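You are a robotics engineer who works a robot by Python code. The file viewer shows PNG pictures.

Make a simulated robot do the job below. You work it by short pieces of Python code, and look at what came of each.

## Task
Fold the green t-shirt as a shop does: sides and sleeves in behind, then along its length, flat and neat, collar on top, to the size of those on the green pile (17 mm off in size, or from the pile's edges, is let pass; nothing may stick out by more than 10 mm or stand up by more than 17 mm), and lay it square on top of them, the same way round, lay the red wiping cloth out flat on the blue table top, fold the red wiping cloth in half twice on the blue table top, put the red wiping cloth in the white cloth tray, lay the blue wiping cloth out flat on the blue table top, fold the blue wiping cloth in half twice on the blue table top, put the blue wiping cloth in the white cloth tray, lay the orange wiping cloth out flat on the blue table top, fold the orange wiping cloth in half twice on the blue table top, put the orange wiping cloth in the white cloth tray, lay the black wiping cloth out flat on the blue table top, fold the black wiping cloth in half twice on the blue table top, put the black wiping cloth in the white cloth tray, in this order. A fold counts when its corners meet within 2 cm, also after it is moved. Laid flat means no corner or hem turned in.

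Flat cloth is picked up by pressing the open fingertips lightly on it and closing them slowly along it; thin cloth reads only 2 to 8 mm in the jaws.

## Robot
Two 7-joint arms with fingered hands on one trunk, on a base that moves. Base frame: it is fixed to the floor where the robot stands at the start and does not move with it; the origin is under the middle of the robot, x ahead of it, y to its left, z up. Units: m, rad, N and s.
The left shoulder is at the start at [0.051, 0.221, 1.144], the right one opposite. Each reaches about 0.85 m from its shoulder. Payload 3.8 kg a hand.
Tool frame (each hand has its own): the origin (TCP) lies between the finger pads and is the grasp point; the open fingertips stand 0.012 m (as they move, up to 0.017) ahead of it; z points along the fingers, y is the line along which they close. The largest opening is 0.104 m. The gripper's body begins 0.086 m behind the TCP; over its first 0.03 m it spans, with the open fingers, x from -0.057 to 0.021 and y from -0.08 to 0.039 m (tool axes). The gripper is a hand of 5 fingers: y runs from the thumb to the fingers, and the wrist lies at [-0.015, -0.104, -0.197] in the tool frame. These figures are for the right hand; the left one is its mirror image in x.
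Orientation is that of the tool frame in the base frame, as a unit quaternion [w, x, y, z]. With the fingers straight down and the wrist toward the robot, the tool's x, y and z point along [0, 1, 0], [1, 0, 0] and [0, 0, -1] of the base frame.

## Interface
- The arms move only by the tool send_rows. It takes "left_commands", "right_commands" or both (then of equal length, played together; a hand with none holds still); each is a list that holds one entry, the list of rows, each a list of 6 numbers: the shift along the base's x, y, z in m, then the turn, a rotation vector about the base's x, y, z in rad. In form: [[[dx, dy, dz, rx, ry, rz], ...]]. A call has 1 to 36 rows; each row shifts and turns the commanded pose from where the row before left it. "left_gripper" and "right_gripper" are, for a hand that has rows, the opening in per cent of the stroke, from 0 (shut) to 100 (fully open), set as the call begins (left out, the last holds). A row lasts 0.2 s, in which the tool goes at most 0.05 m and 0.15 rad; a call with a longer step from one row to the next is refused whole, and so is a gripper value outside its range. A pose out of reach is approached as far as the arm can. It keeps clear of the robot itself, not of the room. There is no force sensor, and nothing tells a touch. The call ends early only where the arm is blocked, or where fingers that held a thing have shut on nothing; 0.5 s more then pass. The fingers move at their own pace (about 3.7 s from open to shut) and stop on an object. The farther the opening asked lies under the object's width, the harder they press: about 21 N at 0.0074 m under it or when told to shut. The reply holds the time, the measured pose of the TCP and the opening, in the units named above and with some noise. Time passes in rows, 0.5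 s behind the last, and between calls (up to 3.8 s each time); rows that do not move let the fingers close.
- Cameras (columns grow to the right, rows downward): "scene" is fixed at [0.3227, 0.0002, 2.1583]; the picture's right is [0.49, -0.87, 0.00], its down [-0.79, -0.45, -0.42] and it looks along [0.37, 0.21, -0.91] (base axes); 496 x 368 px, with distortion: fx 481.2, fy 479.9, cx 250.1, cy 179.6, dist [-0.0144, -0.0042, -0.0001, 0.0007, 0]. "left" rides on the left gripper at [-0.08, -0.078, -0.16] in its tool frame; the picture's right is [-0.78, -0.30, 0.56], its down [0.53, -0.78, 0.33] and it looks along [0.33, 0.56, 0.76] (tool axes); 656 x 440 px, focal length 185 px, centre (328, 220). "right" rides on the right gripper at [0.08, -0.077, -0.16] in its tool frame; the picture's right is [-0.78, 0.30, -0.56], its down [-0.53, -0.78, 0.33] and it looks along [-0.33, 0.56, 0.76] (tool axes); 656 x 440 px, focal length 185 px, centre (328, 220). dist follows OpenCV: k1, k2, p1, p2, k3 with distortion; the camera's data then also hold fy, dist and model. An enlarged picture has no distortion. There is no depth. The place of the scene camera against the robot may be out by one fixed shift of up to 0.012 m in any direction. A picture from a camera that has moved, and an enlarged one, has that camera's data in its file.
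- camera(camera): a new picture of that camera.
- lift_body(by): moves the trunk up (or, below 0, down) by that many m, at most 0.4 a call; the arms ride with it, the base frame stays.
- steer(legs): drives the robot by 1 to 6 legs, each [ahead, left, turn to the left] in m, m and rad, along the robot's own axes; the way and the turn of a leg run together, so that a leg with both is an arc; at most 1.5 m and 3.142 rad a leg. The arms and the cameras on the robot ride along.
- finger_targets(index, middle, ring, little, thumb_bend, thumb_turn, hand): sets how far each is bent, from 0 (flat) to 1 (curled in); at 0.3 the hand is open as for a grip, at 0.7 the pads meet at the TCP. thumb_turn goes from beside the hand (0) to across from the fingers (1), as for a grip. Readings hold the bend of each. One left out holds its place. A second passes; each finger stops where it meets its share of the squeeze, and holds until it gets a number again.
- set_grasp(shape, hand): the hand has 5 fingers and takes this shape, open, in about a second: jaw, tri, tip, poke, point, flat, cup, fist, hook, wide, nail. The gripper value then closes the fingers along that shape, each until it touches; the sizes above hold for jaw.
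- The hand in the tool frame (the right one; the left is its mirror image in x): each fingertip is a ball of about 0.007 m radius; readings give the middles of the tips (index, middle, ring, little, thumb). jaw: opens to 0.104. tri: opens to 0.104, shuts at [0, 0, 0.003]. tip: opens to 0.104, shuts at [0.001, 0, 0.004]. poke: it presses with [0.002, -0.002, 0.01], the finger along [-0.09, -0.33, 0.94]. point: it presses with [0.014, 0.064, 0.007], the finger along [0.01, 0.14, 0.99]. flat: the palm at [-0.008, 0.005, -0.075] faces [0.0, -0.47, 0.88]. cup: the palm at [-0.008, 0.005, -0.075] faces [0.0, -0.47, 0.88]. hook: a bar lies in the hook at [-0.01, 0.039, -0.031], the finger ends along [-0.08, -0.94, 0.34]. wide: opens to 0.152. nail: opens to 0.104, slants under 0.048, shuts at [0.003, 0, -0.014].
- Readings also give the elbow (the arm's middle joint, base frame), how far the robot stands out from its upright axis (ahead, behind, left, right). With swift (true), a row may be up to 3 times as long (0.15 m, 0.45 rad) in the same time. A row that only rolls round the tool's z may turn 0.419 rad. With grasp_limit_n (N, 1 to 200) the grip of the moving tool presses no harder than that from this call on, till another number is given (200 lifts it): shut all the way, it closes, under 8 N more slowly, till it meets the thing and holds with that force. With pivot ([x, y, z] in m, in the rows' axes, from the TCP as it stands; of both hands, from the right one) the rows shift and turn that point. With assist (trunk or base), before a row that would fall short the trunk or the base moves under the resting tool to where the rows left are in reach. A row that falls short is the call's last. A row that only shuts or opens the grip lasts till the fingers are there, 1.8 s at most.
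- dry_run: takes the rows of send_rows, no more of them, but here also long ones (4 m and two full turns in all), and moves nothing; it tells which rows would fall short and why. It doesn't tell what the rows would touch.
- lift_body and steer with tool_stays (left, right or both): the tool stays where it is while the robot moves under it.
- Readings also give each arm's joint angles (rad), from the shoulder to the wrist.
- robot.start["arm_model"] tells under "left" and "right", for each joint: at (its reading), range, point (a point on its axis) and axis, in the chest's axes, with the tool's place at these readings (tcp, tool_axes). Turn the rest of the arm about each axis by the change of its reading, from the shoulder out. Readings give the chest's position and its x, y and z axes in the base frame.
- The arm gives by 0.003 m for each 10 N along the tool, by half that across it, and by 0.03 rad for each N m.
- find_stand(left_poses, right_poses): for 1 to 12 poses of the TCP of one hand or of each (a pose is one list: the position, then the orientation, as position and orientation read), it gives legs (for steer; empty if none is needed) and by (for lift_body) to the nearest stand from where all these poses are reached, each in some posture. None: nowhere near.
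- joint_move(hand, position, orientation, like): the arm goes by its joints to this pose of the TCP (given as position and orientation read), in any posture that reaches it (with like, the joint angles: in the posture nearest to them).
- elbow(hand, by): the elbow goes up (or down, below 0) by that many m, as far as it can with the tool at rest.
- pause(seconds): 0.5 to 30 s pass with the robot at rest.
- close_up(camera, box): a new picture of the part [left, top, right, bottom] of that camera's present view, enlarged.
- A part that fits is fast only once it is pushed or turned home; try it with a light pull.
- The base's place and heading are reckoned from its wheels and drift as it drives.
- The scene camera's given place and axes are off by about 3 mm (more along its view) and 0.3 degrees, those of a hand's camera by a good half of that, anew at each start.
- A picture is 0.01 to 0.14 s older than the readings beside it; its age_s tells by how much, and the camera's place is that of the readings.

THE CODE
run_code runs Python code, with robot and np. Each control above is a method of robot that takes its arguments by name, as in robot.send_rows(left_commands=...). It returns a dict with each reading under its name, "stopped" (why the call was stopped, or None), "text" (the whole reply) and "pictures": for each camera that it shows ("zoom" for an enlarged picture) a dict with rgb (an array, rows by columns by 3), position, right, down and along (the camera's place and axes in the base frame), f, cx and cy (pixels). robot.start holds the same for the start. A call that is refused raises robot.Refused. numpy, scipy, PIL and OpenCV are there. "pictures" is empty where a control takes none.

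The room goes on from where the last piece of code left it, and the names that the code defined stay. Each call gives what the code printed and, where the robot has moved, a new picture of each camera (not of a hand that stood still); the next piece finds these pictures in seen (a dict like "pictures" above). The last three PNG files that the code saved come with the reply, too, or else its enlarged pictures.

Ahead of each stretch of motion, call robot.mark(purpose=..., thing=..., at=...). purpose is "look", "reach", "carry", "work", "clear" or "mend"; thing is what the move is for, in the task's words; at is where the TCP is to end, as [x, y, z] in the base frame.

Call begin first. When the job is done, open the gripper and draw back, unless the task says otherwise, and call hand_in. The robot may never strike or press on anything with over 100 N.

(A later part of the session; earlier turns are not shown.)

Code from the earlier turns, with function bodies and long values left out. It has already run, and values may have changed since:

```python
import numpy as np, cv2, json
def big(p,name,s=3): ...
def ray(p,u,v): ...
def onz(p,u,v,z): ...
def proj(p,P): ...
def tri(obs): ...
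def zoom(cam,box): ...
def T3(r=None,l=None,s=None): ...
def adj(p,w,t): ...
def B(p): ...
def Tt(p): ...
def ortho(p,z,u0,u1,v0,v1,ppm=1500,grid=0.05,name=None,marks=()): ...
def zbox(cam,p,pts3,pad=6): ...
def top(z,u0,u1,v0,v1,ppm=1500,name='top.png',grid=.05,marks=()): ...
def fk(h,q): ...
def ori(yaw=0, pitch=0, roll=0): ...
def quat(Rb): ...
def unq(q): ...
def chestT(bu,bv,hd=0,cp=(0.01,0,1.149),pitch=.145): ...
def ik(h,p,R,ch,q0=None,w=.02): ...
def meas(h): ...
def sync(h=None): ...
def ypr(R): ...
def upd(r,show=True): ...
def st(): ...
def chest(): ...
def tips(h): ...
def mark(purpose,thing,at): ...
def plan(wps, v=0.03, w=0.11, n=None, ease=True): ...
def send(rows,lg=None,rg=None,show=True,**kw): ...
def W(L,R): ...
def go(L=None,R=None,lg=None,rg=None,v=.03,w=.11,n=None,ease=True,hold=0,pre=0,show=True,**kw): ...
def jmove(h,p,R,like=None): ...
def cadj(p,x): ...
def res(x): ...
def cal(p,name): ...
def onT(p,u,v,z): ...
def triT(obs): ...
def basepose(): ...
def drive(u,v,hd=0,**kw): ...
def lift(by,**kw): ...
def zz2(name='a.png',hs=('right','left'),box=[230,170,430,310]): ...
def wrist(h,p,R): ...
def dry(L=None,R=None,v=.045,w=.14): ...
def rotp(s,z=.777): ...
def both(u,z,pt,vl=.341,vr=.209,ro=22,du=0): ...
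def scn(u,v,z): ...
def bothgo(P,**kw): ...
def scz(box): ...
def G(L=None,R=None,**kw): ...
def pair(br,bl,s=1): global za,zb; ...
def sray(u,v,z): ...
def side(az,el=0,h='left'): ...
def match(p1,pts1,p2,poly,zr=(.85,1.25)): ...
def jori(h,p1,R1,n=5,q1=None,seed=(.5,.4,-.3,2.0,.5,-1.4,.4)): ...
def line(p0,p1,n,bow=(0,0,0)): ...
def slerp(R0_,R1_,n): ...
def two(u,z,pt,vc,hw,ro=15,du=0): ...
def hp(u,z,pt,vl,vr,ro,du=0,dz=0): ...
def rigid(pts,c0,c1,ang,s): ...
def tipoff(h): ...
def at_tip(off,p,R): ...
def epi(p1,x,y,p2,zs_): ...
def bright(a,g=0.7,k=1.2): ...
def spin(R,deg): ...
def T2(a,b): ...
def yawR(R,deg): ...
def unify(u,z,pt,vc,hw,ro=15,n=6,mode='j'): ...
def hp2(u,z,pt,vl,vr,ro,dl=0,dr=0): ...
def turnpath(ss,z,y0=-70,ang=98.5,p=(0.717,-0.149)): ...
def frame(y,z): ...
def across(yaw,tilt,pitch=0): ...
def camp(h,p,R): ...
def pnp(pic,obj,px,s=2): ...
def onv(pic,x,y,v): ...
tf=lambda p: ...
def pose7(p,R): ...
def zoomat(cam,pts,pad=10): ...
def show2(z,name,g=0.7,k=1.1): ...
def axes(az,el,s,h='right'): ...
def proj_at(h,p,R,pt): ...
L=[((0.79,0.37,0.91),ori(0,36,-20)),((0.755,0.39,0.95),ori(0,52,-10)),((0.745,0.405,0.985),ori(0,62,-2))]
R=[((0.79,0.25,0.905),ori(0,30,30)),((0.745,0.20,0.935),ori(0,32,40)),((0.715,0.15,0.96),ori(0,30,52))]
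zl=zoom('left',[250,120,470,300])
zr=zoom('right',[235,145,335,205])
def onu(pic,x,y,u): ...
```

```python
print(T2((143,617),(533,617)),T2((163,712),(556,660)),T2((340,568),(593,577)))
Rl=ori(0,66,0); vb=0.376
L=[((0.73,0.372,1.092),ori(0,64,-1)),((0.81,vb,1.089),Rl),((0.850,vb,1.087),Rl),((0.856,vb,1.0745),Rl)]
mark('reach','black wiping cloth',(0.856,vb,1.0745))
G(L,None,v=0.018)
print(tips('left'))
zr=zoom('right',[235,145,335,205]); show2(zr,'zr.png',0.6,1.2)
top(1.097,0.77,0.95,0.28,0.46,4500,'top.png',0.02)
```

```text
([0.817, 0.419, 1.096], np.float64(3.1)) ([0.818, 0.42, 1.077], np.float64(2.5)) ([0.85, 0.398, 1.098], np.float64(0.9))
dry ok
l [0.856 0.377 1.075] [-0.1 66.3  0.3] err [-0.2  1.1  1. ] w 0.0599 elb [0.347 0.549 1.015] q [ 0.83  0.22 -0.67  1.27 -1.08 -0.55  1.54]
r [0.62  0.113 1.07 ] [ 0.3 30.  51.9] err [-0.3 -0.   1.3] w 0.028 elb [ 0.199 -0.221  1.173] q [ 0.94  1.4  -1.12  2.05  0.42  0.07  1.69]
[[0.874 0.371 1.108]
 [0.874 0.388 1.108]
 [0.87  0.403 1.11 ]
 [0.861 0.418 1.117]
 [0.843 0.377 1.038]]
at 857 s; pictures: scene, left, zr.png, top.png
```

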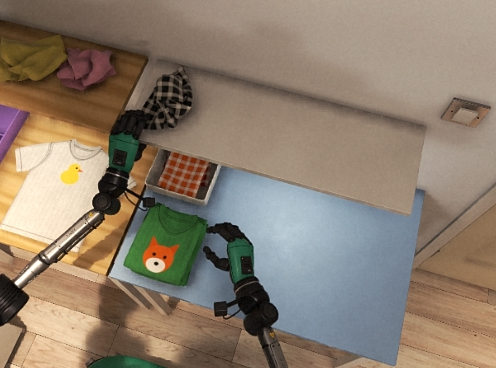

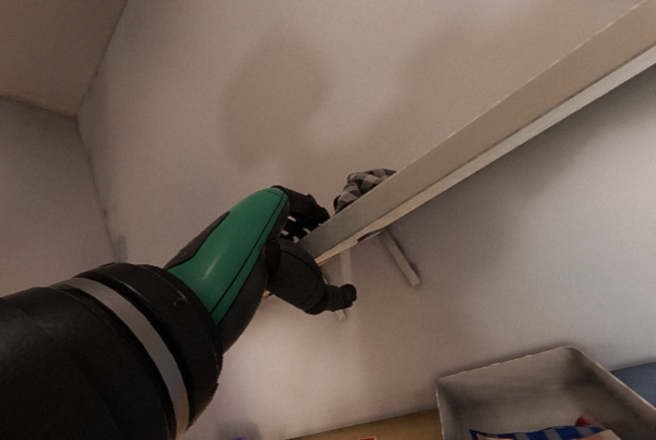

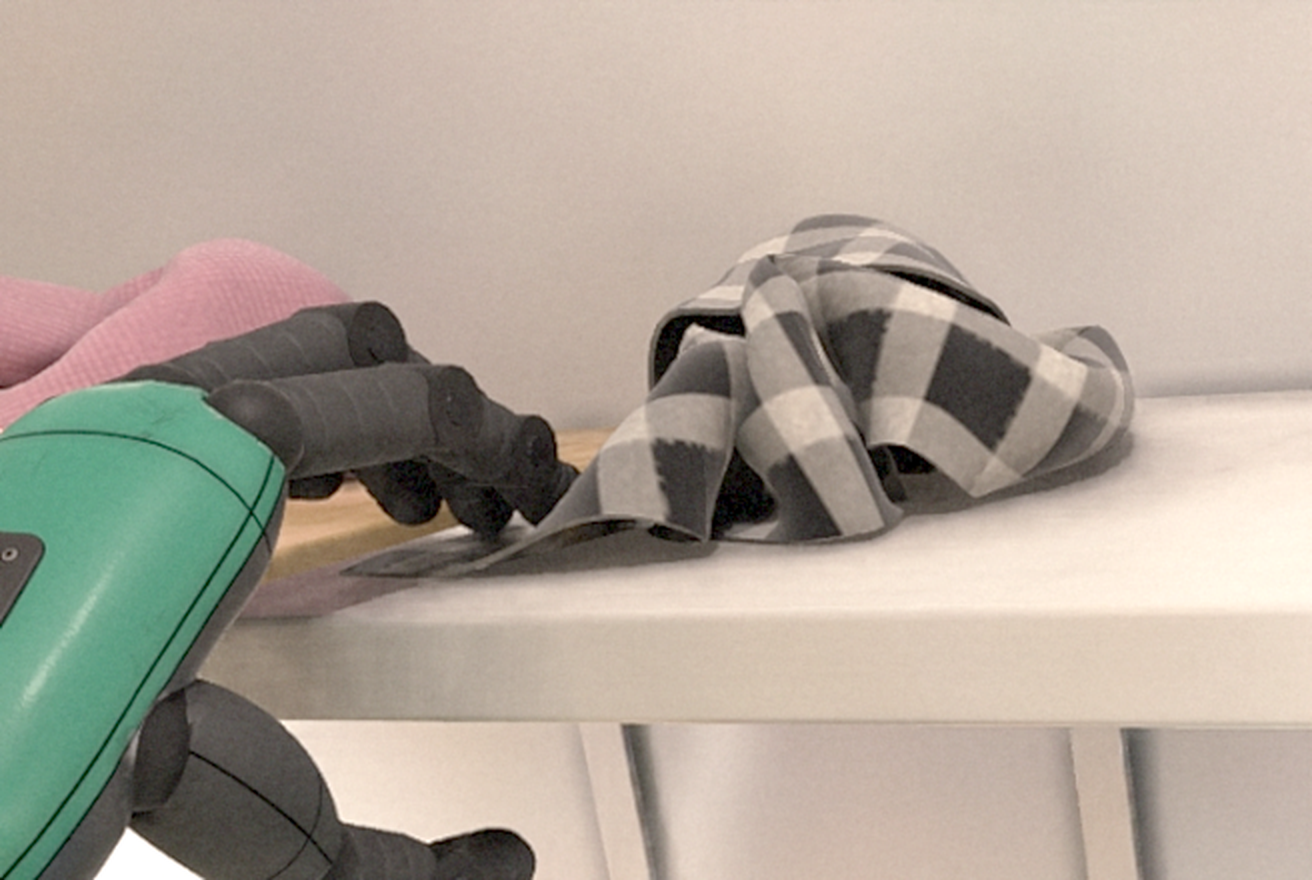

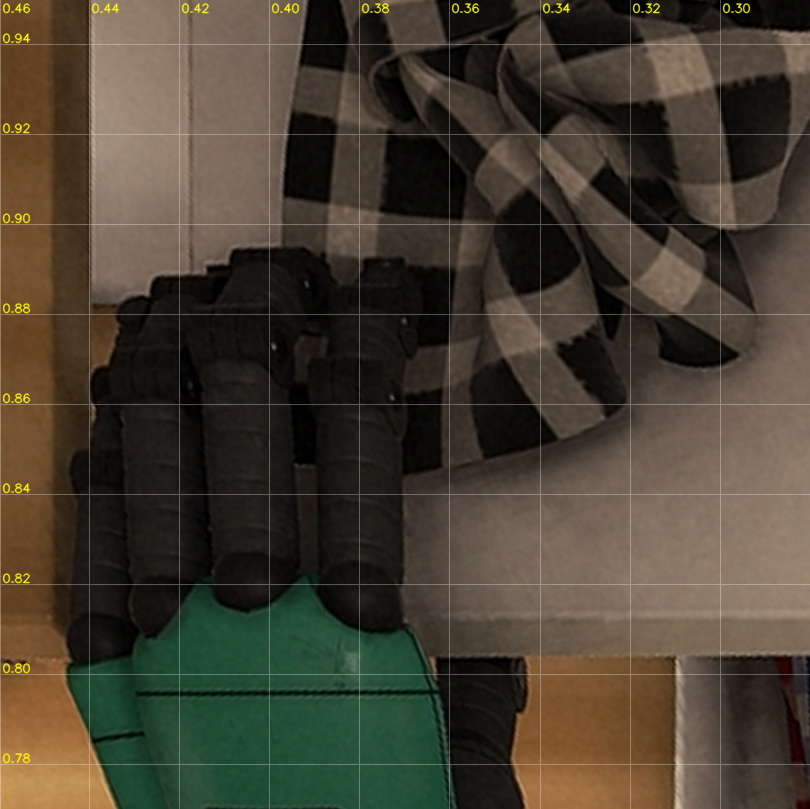

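```python
mark('work','black wiping cloth',(0.803,0.374,1.073))
go(L=[((0.855,vb,1.073),Rl),((0.803,0.374,1.073),Rl)],v=0.008)
print(tips('left'))
zr=zoom('right',[215,150,315,210]); show2(zr,'zr.png',0.6,1.2)
zl=zoom('left',[285,190,405,290]); show2(zl,'zl.png',0.6,1.2)
top(1.097,0.75,0.93,0.28,0.46,4500,'top.png',0.02)
```

```text
l [0.803 0.375 1.074] [-0.1 66.3  0.3] err [-0.2  1.   1.1] w 0.0602 elb [0.314 0.571 0.99 ] q [ 0.68  0.29 -0.66  1.55 -0.98 -0.63  1.4 ]
r [0.62  0.113 1.07 ] [ 0.3 30.  51.9] err [-0.6 -0.3  1.4] w 0.028 elb [ 0.199 -0.221  1.173] q [ 0.94  1.4  -1.12  2.05  0.42  0.07  1.69]
[[0.821 0.369 1.107]
 [0.821 0.386 1.106]
 [0.817 0.401 1.109]
 [0.808 0.416 1.116]
 [0.79  0.375 1.037]]
at 859 s; pictures: scene, left, zr.png, zl.png, top.png
```

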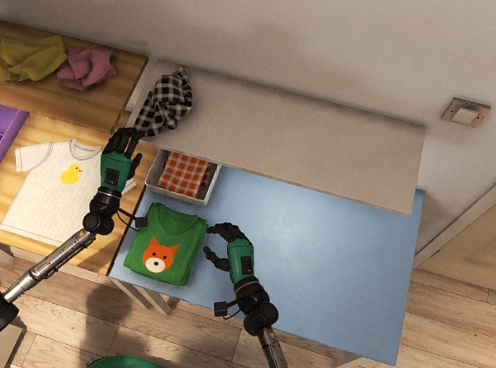

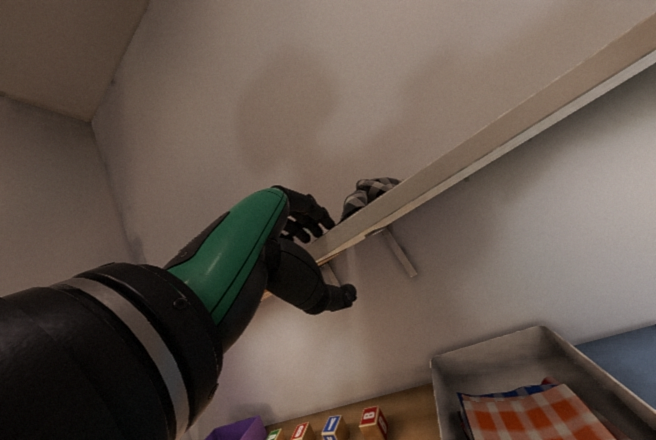

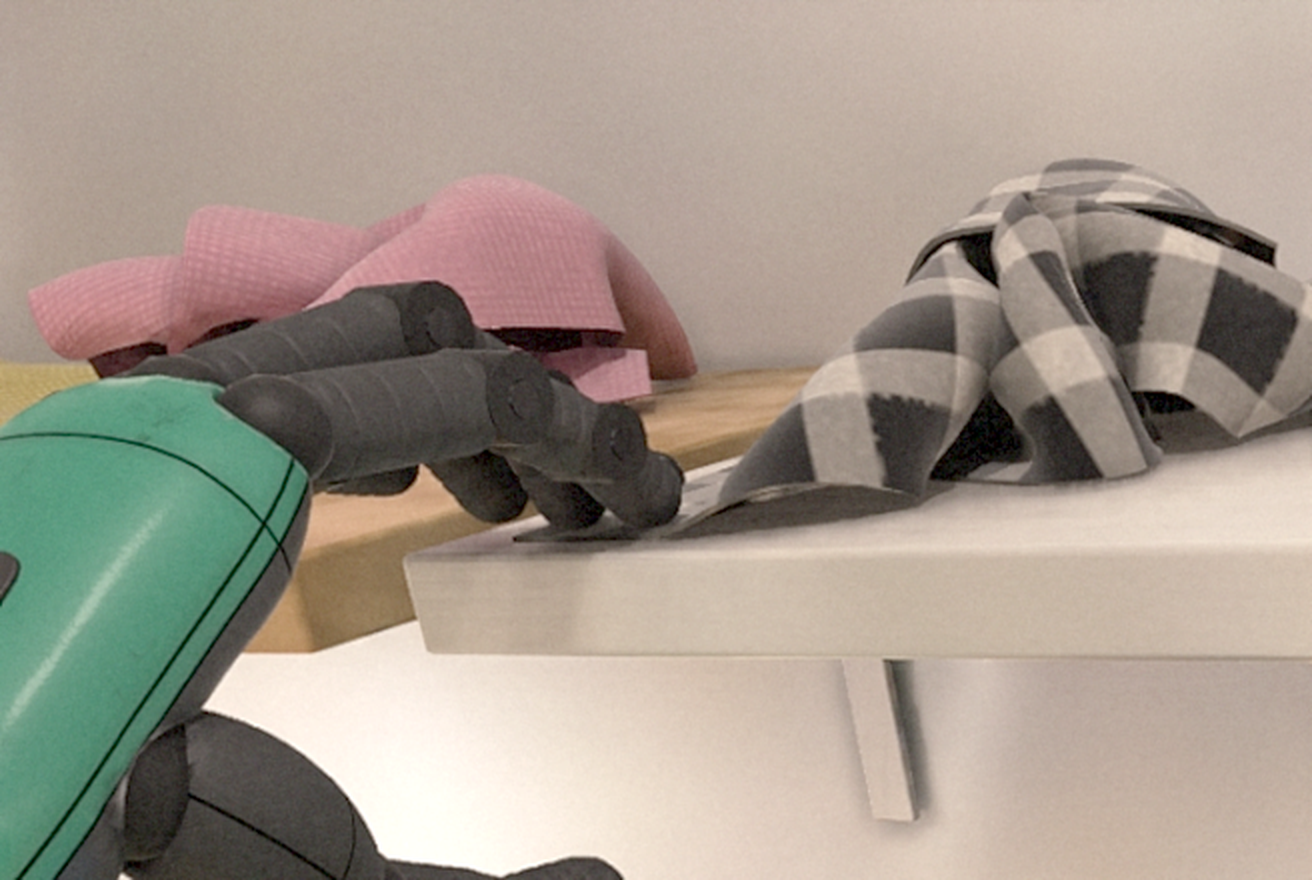

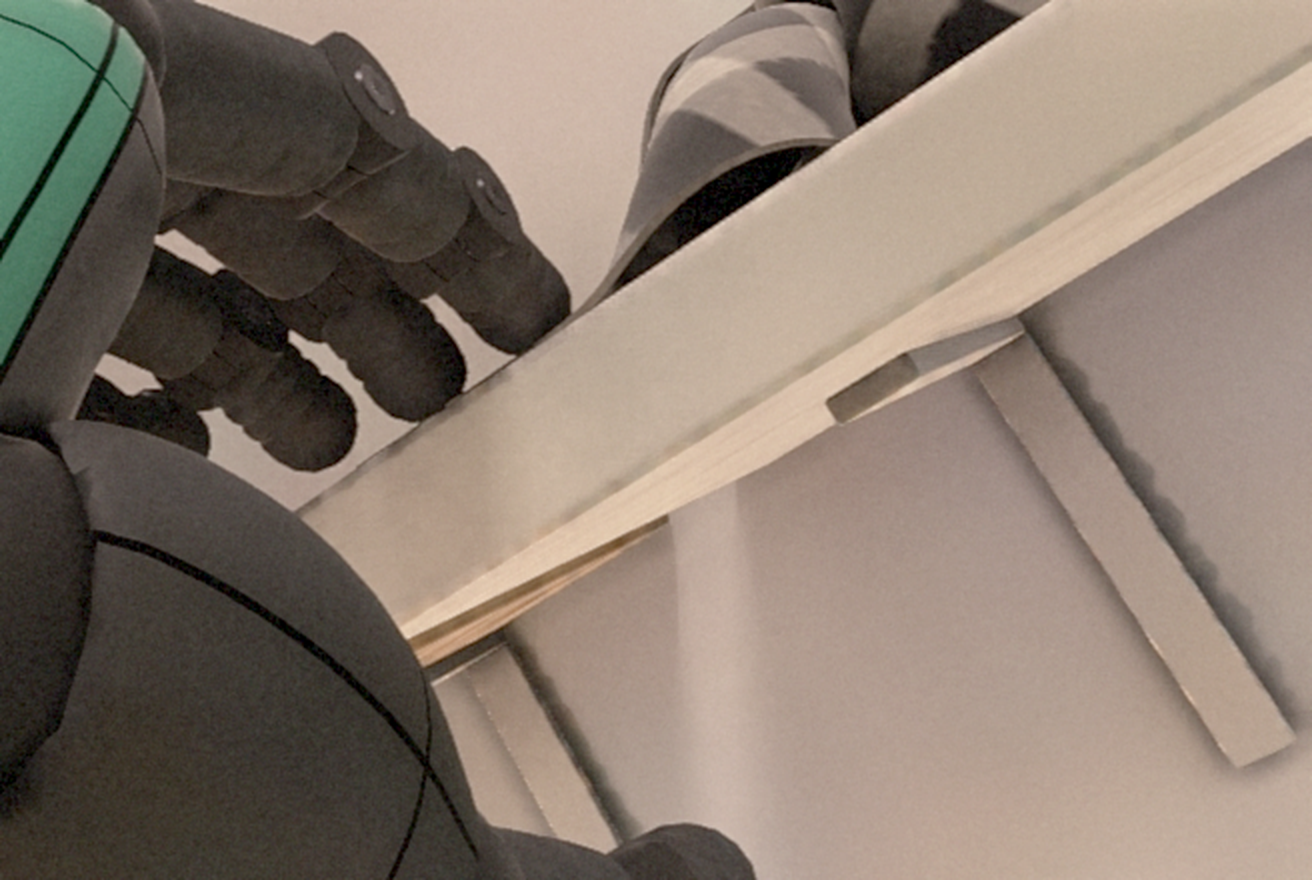

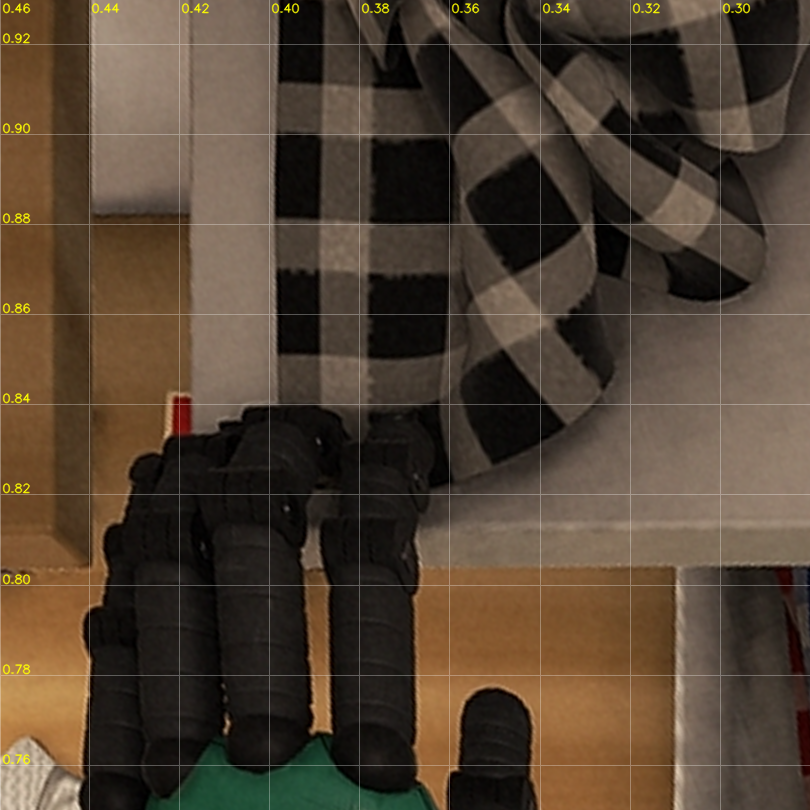

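```python
mark('mend','black wiping cloth',(0.803,0.375,1.070))
go(L=[((0.806,0.375,1.082),Rl),((0.822,0.376,1.085),Rl),((0.833,0.376,1.081),Rl),((0.834,0.376,1.070),Rl)],v=0.009,show=False)
go(L=[((0.803,0.375,1.070),Rl)],v=0.005)
print(tips('left'))
zr=zoom('right',[215,150,315,210]); show2(zr,'zr.png',0.6,1.2)
zl=zoom('left',[285,190,405,290]); show2(zl,'zl.png',0.6,1.2)
top(1.097,0.75,0.93,0.28,0.46,4500,'top.png',0.02)
```

```text
l [0.802 0.376 1.073] [-0.3 66.4  0.6] err [-0.5  0.6  3.3] w 0.0605 elb [0.314 0.572 0.99 ] q [ 0.68  0.29 -0.66  1.54 -1.   -0.63  1.41]
r [0.62  0.113 1.07 ] [ 0.3 30.  51.9] err [-0.6 -0.1  1.4] w 0.028 elb [ 0.199 -0.221  1.173] q [ 0.94  1.4  -1.12  2.05  0.42  0.07  1.69]
[[0.821 0.37  1.106]
 [0.821 0.386 1.105]
 [0.817 0.402 1.108]
 [0.807 0.417 1.115]
 [0.789 0.375 1.036]]
at 863 s; pictures: scene, zr.png, zl.png, top.png
```

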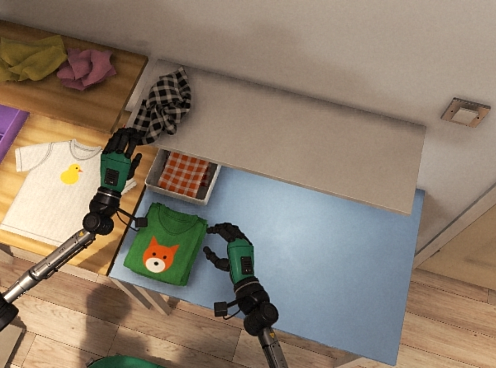

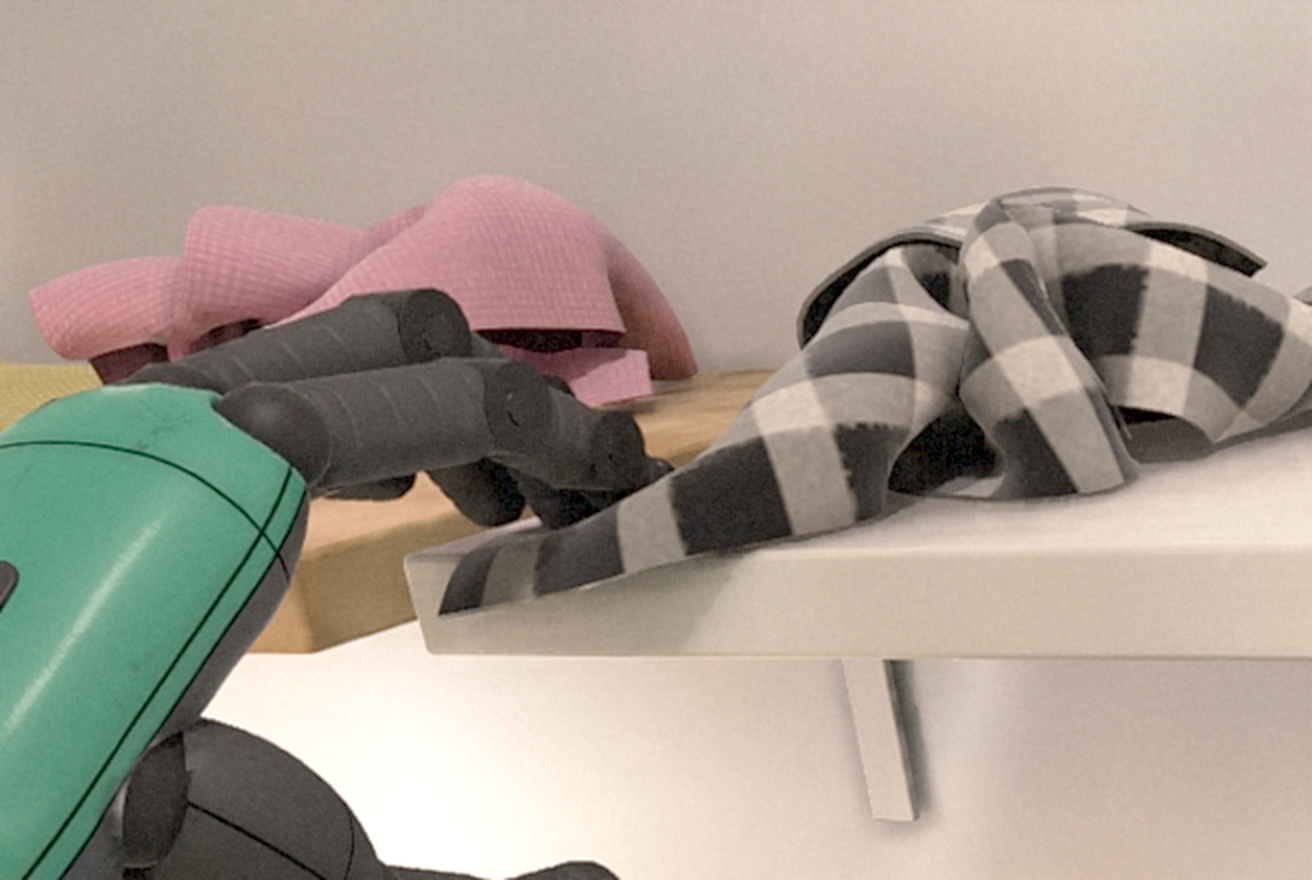

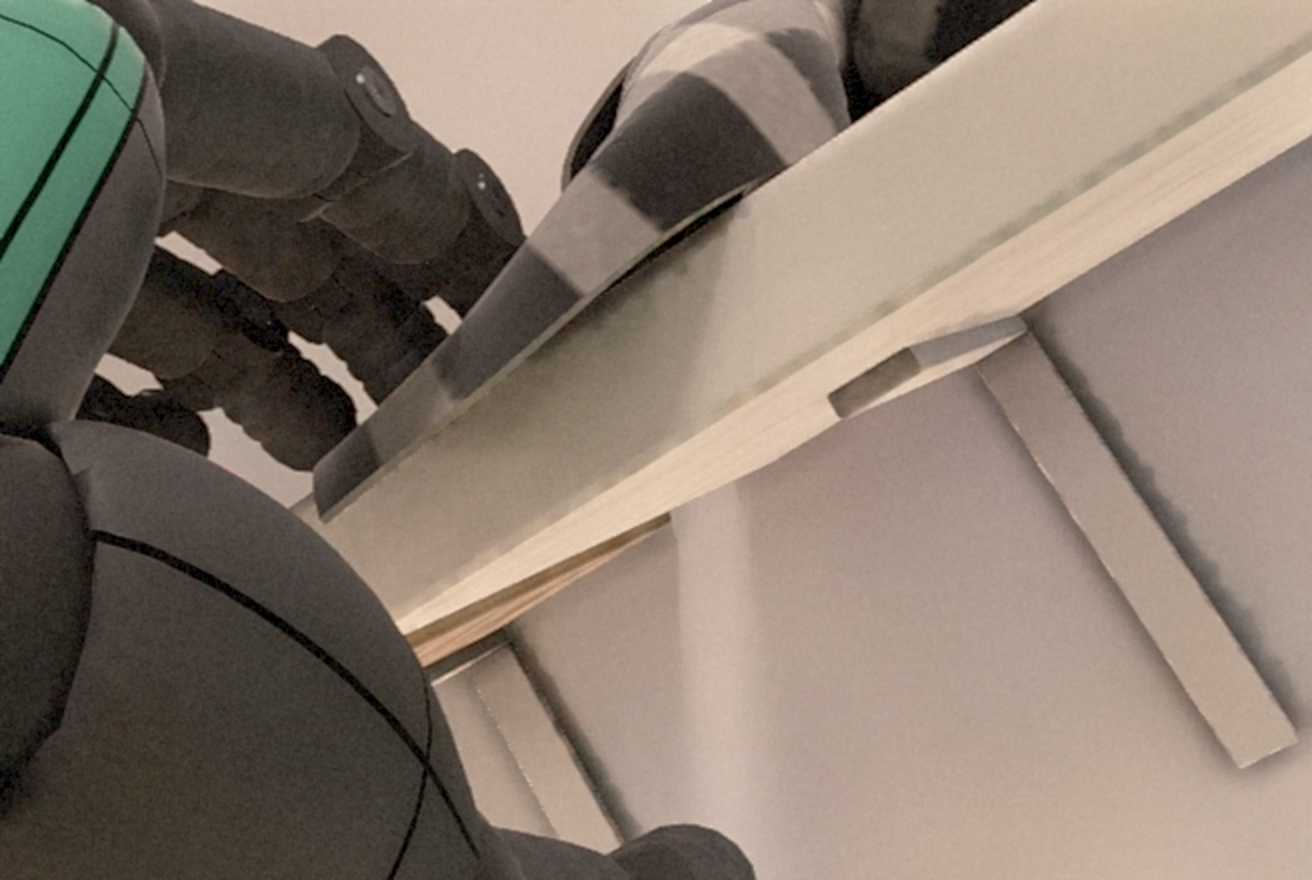

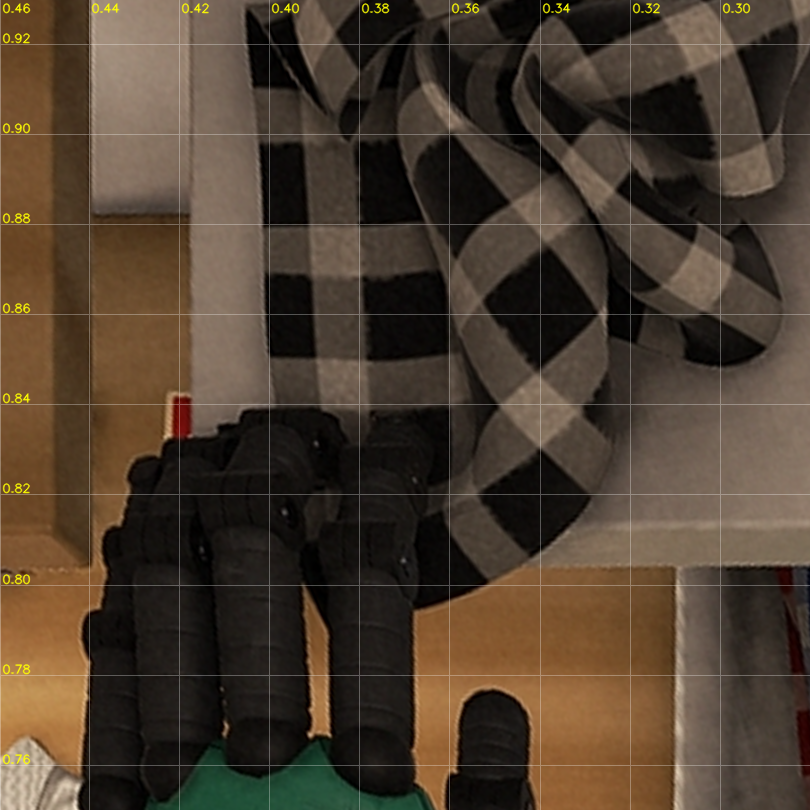

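```python
mark('reach','black wiping cloth',(0.811,0.376,1.116))
go(L=[((0.806,0.376,1.083),Rl),((0.815,0.376,1.087),Rl)],n=4,show=False)
go(L=[((0.815,0.376,1.102),Rl),((0.812,0.376,1.112),Rl),((0.811,0.376,1.116),Rl)],lg=0,n=10,ease=False,hold=3)
print(tips('left'))
zr=zoom('right',[215,145,315,205]); show2(zr,'zr.png',0.6,1.2)
zl=zoom('left',[285,200,405,290]); show2(zl,'zl.png',0.6,1.2)
```

```text
l [0.805 0.376 1.117] [-0.3 65.8  0.3] err [-5.7  0.4  1. ] w 0.0 elb [0.33  0.578 1.006] q [ 0.76  0.31 -0.67  1.59 -0.8  -0.67  1.26]
r [0.618 0.113 1.071] [ 0.3 30.1 52. ] err [-2.4  0.   2.4] w 0.028 elb [ 0.199 -0.221  1.173] q [ 0.94  1.4  -1.12  2.05  0.42  0.07  1.69]
[[0.804 0.371 1.112]
 [0.803 0.387 1.111]
 [0.805 0.404 1.117]
 [0.795 0.419 1.123]
 [0.8   0.375 1.101]]
at 868 s; pictures: scene, left, zr.png, zl.png
```

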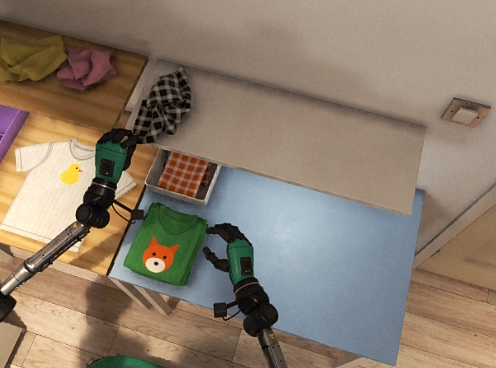

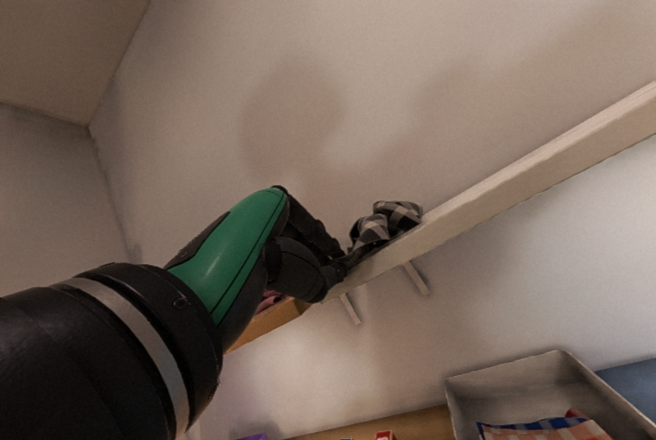

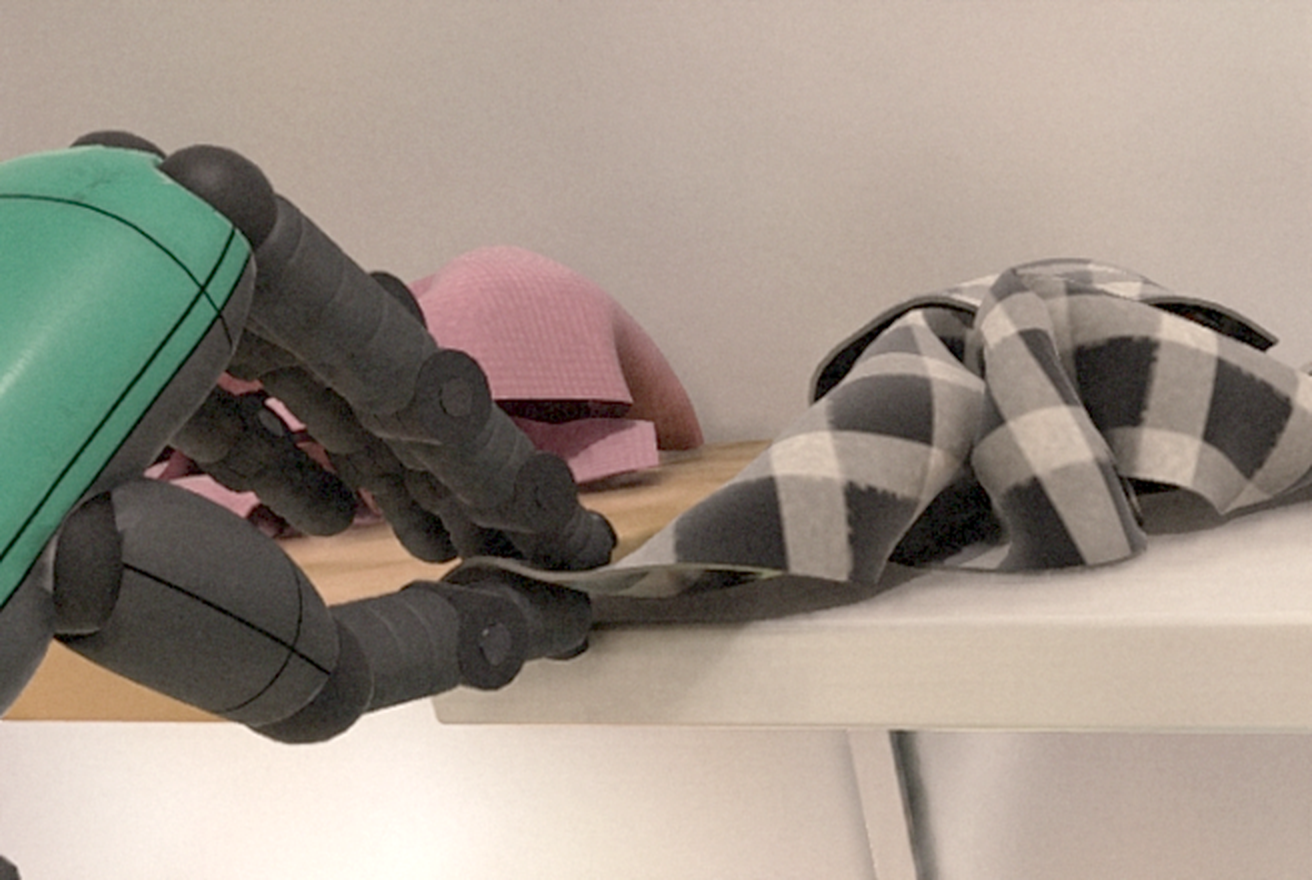

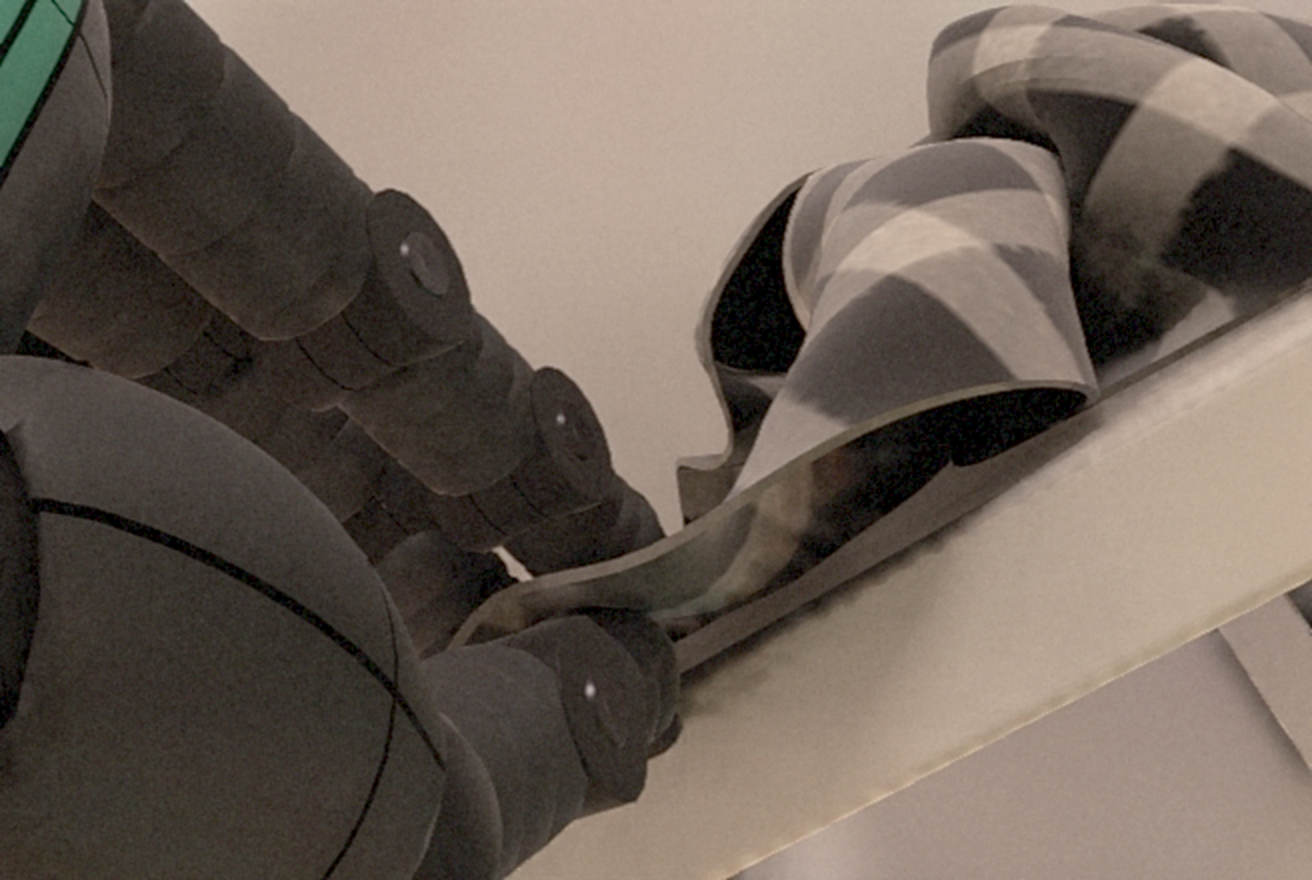

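```python
mark('carry','black wiping cloth',(0.79,0.374,1.15))
go(L=[((0.801,0.376,1.118),Rl),((0.798,0.375,1.135),Rl),((0.792,0.374,1.155),ori(0,63,0))],v=0.007)
print(tips('left'))
zr=zoom('right',[205,125,315,200]); show2(zr,'zr.png',0.6,1.2)
zl=zoom('left',[285,200,405,290]); show2(zl,'zl.png',0.6,1.2)
```

```text
l [0.792 0.375 1.156] [ 0.1 63.1  0.1] err [-0.3  1.2  0.6] w 0.0 elb [0.34  0.586 1.019] q [ 0.81  0.34 -0.67  1.7  -0.57 -0.79  1.07]
r [0.62  0.113 1.07 ] [ 0.4 30.1 52. ] err [-0.4 -0.   1.2] w 0.028 elb [ 0.199 -0.221  1.173] q [ 0.94  1.4  -1.12  2.05  0.42  0.07  1.69]
[[0.792 0.369 1.152]
 [0.791 0.386 1.15 ]
 [0.791 0.403 1.155]
 [0.781 0.418 1.162]
 [0.787 0.375 1.143]]
at 870 s; pictures: scene, left, zr.png, zl.png
```

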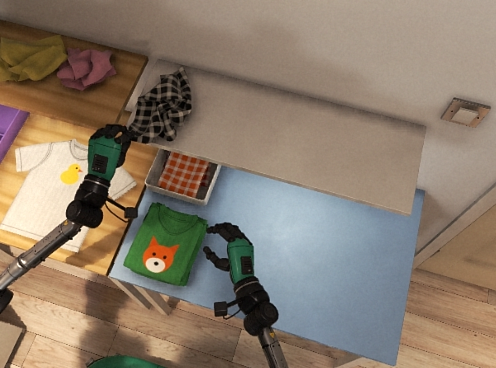

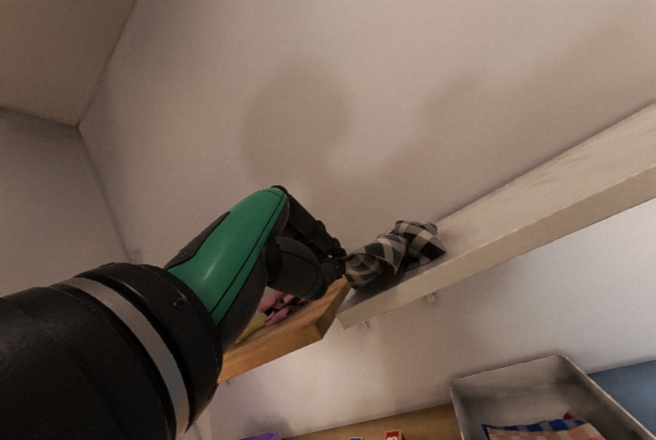

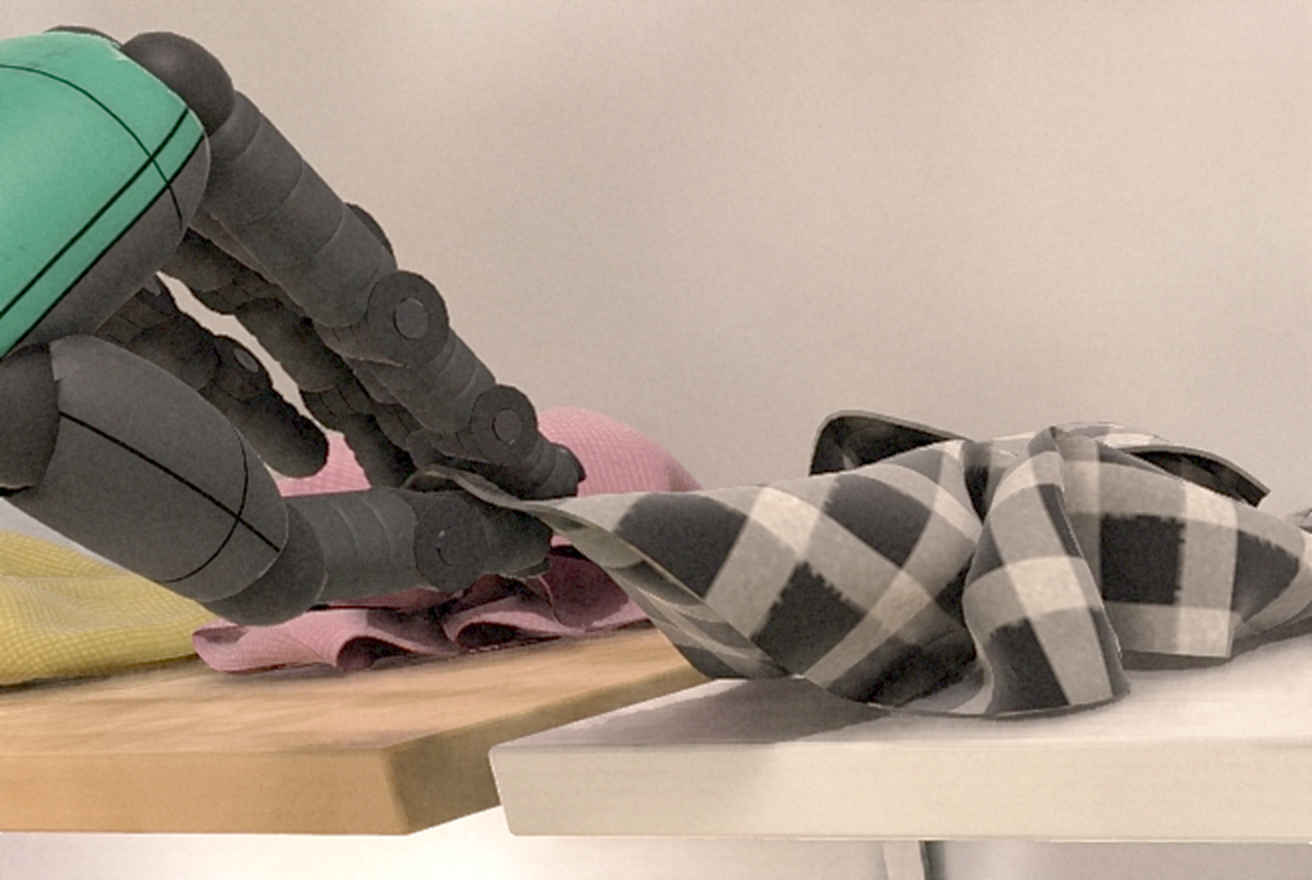

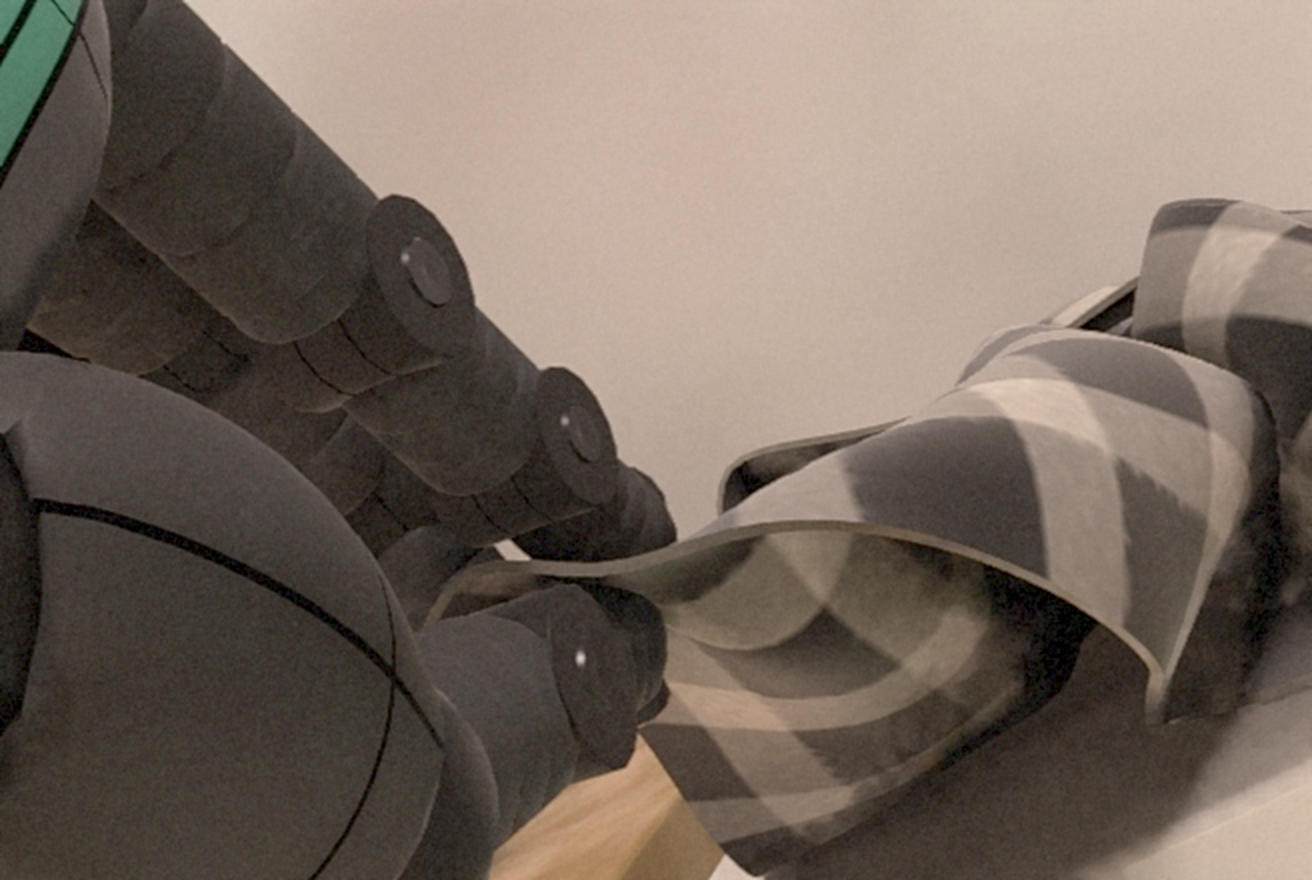

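```python
L=[((0.785,0.365,1.22),ori(0,60,0)),((0.77,0.355,1.29),ori(0,56,0)),((0.725,0.345,1.315),ori(0,52,0)),((0.67,0.34,1.30),ori(0,50,0))]
mark('carry','black wiping cloth',(0.67,0.34,1.30))
G(L,None,v=0.014,hold=3)
zr=zoom('right',[130,20,370,330]); show2(zr,'zr.png',0.6,1.2)
zs=zoom('scene',[70,110,190,230]); show2(zs,'zs.png',0.6,1.2)
```

```text
dry ok
l [0.669 0.341 1.301] [-0.2 50.1  0.3] err [-0.5  1.2  0.9] w 0.0 elb [0.398 0.564 1.098] q [ 1.16  0.26 -0.64  2.04 -0.06 -1.54  0.68]
r [0.62  0.113 1.07 ] [ 0.4 30.1 52. ] err [-0.3 -0.   1.3] w 0.028 elb [ 0.199 -0.221  1.173] q [ 0.94  1.4  -1.12  2.05  0.42  0.07  1.69]
at 877 s; pictures: scene, left, zr.png, zs.png
```

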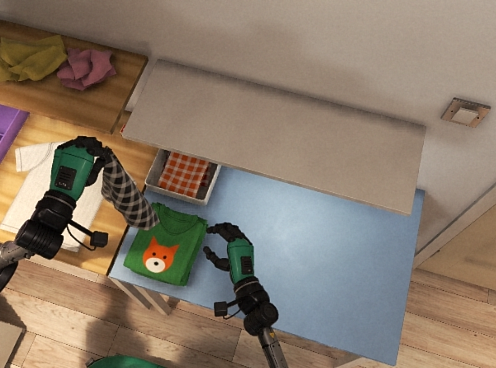

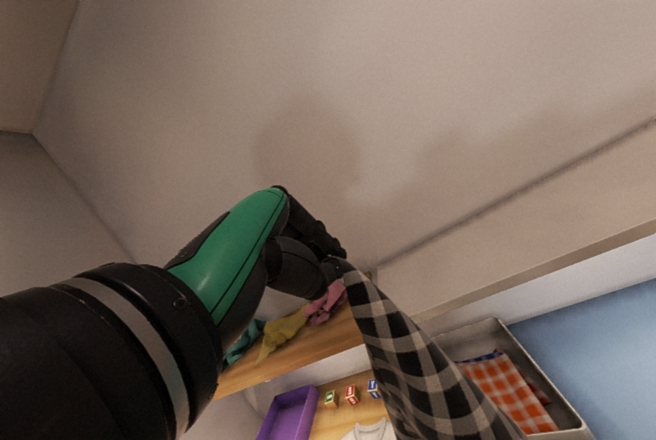

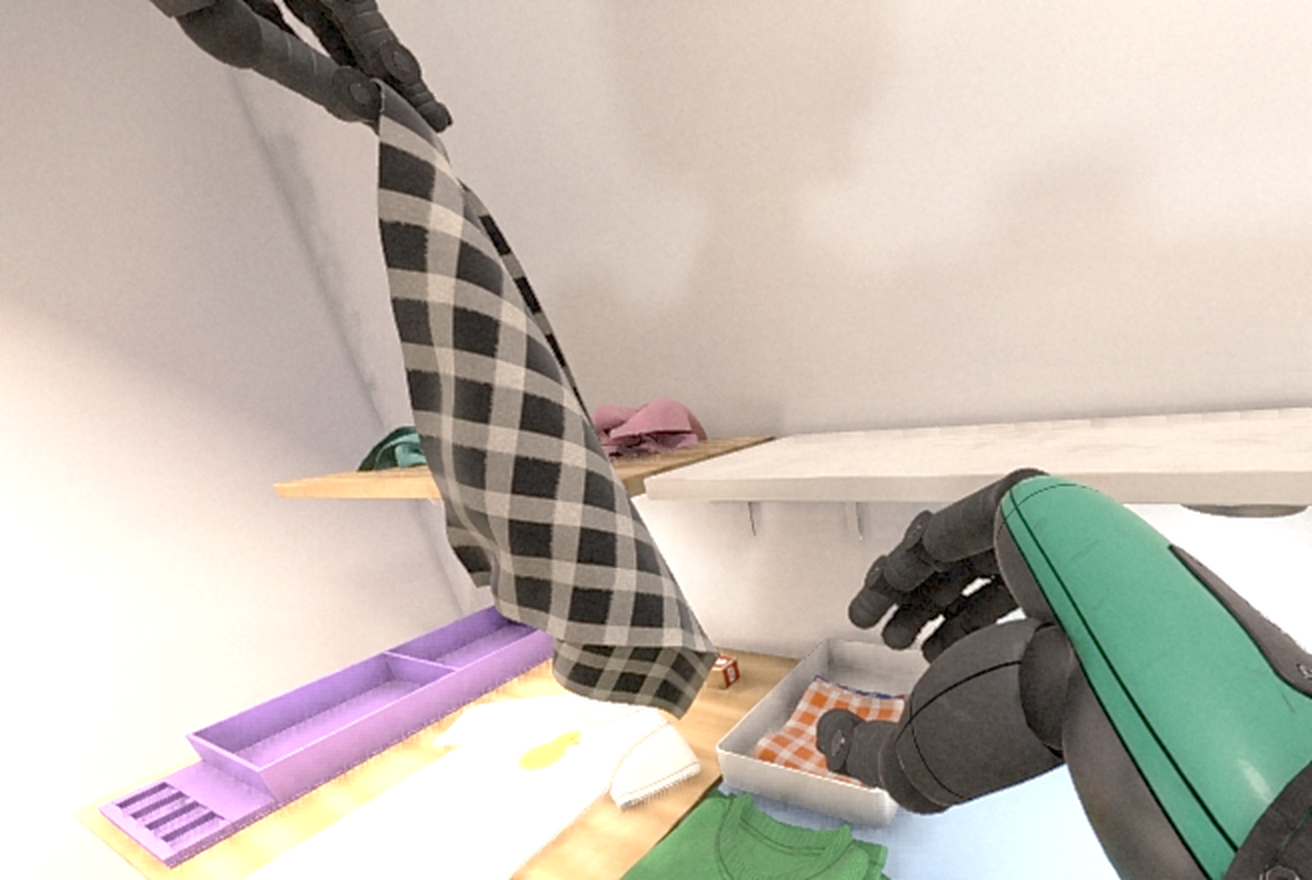

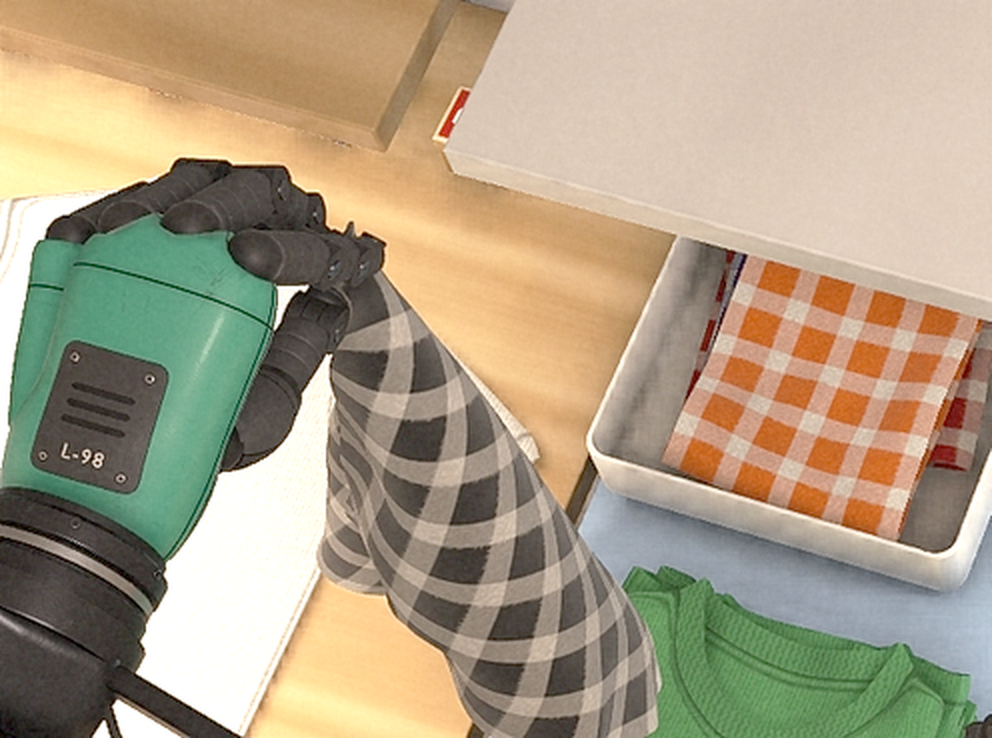

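```python
mark('carry','black wiping cloth',(0.67,-0.075,1.30))
drive(0.10,-0.135)
zr=zoom('right',[130,20,370,330]); show2(zr,'zr.png',0.6,1.2)
zl=zoom('left',[300,230,560,440]); show2(zl,'zl.png',0.6,1.2)
z3=zoomat('scene',[(0.67,-0.075,1.32),(0.60,-0.02,1.05),(0.74,-0.14,0.92),(0.60,-0.14,0.92),(0.74,0.0,1.05)],pad=15); show2(z3,'zs.png',0.6,1.2)
```

```text
l [ 0.667 -0.085  1.301] [-0.6 50.1  0.5] err [0. 0. 0.] w 0.0 elb [0.395 0.14  1.098] q [ 1.16  0.26 -0.64  2.04 -0.06 -1.54  0.68]
r [ 0.616 -0.313  1.069] [-0.  30.  52.1] err [0. 0. 0.] w 0.028 elb [ 0.194 -0.645  1.173] q [ 0.94  1.4  -1.12  2.05  0.42  0.07  1.69]
base [ 0.099 -0.141 -0.007] [0.58, 0.38, 0.36, 0.58]
at 882 s; pictures: scene, right, left, zr.png, zl.png, zs.png
```

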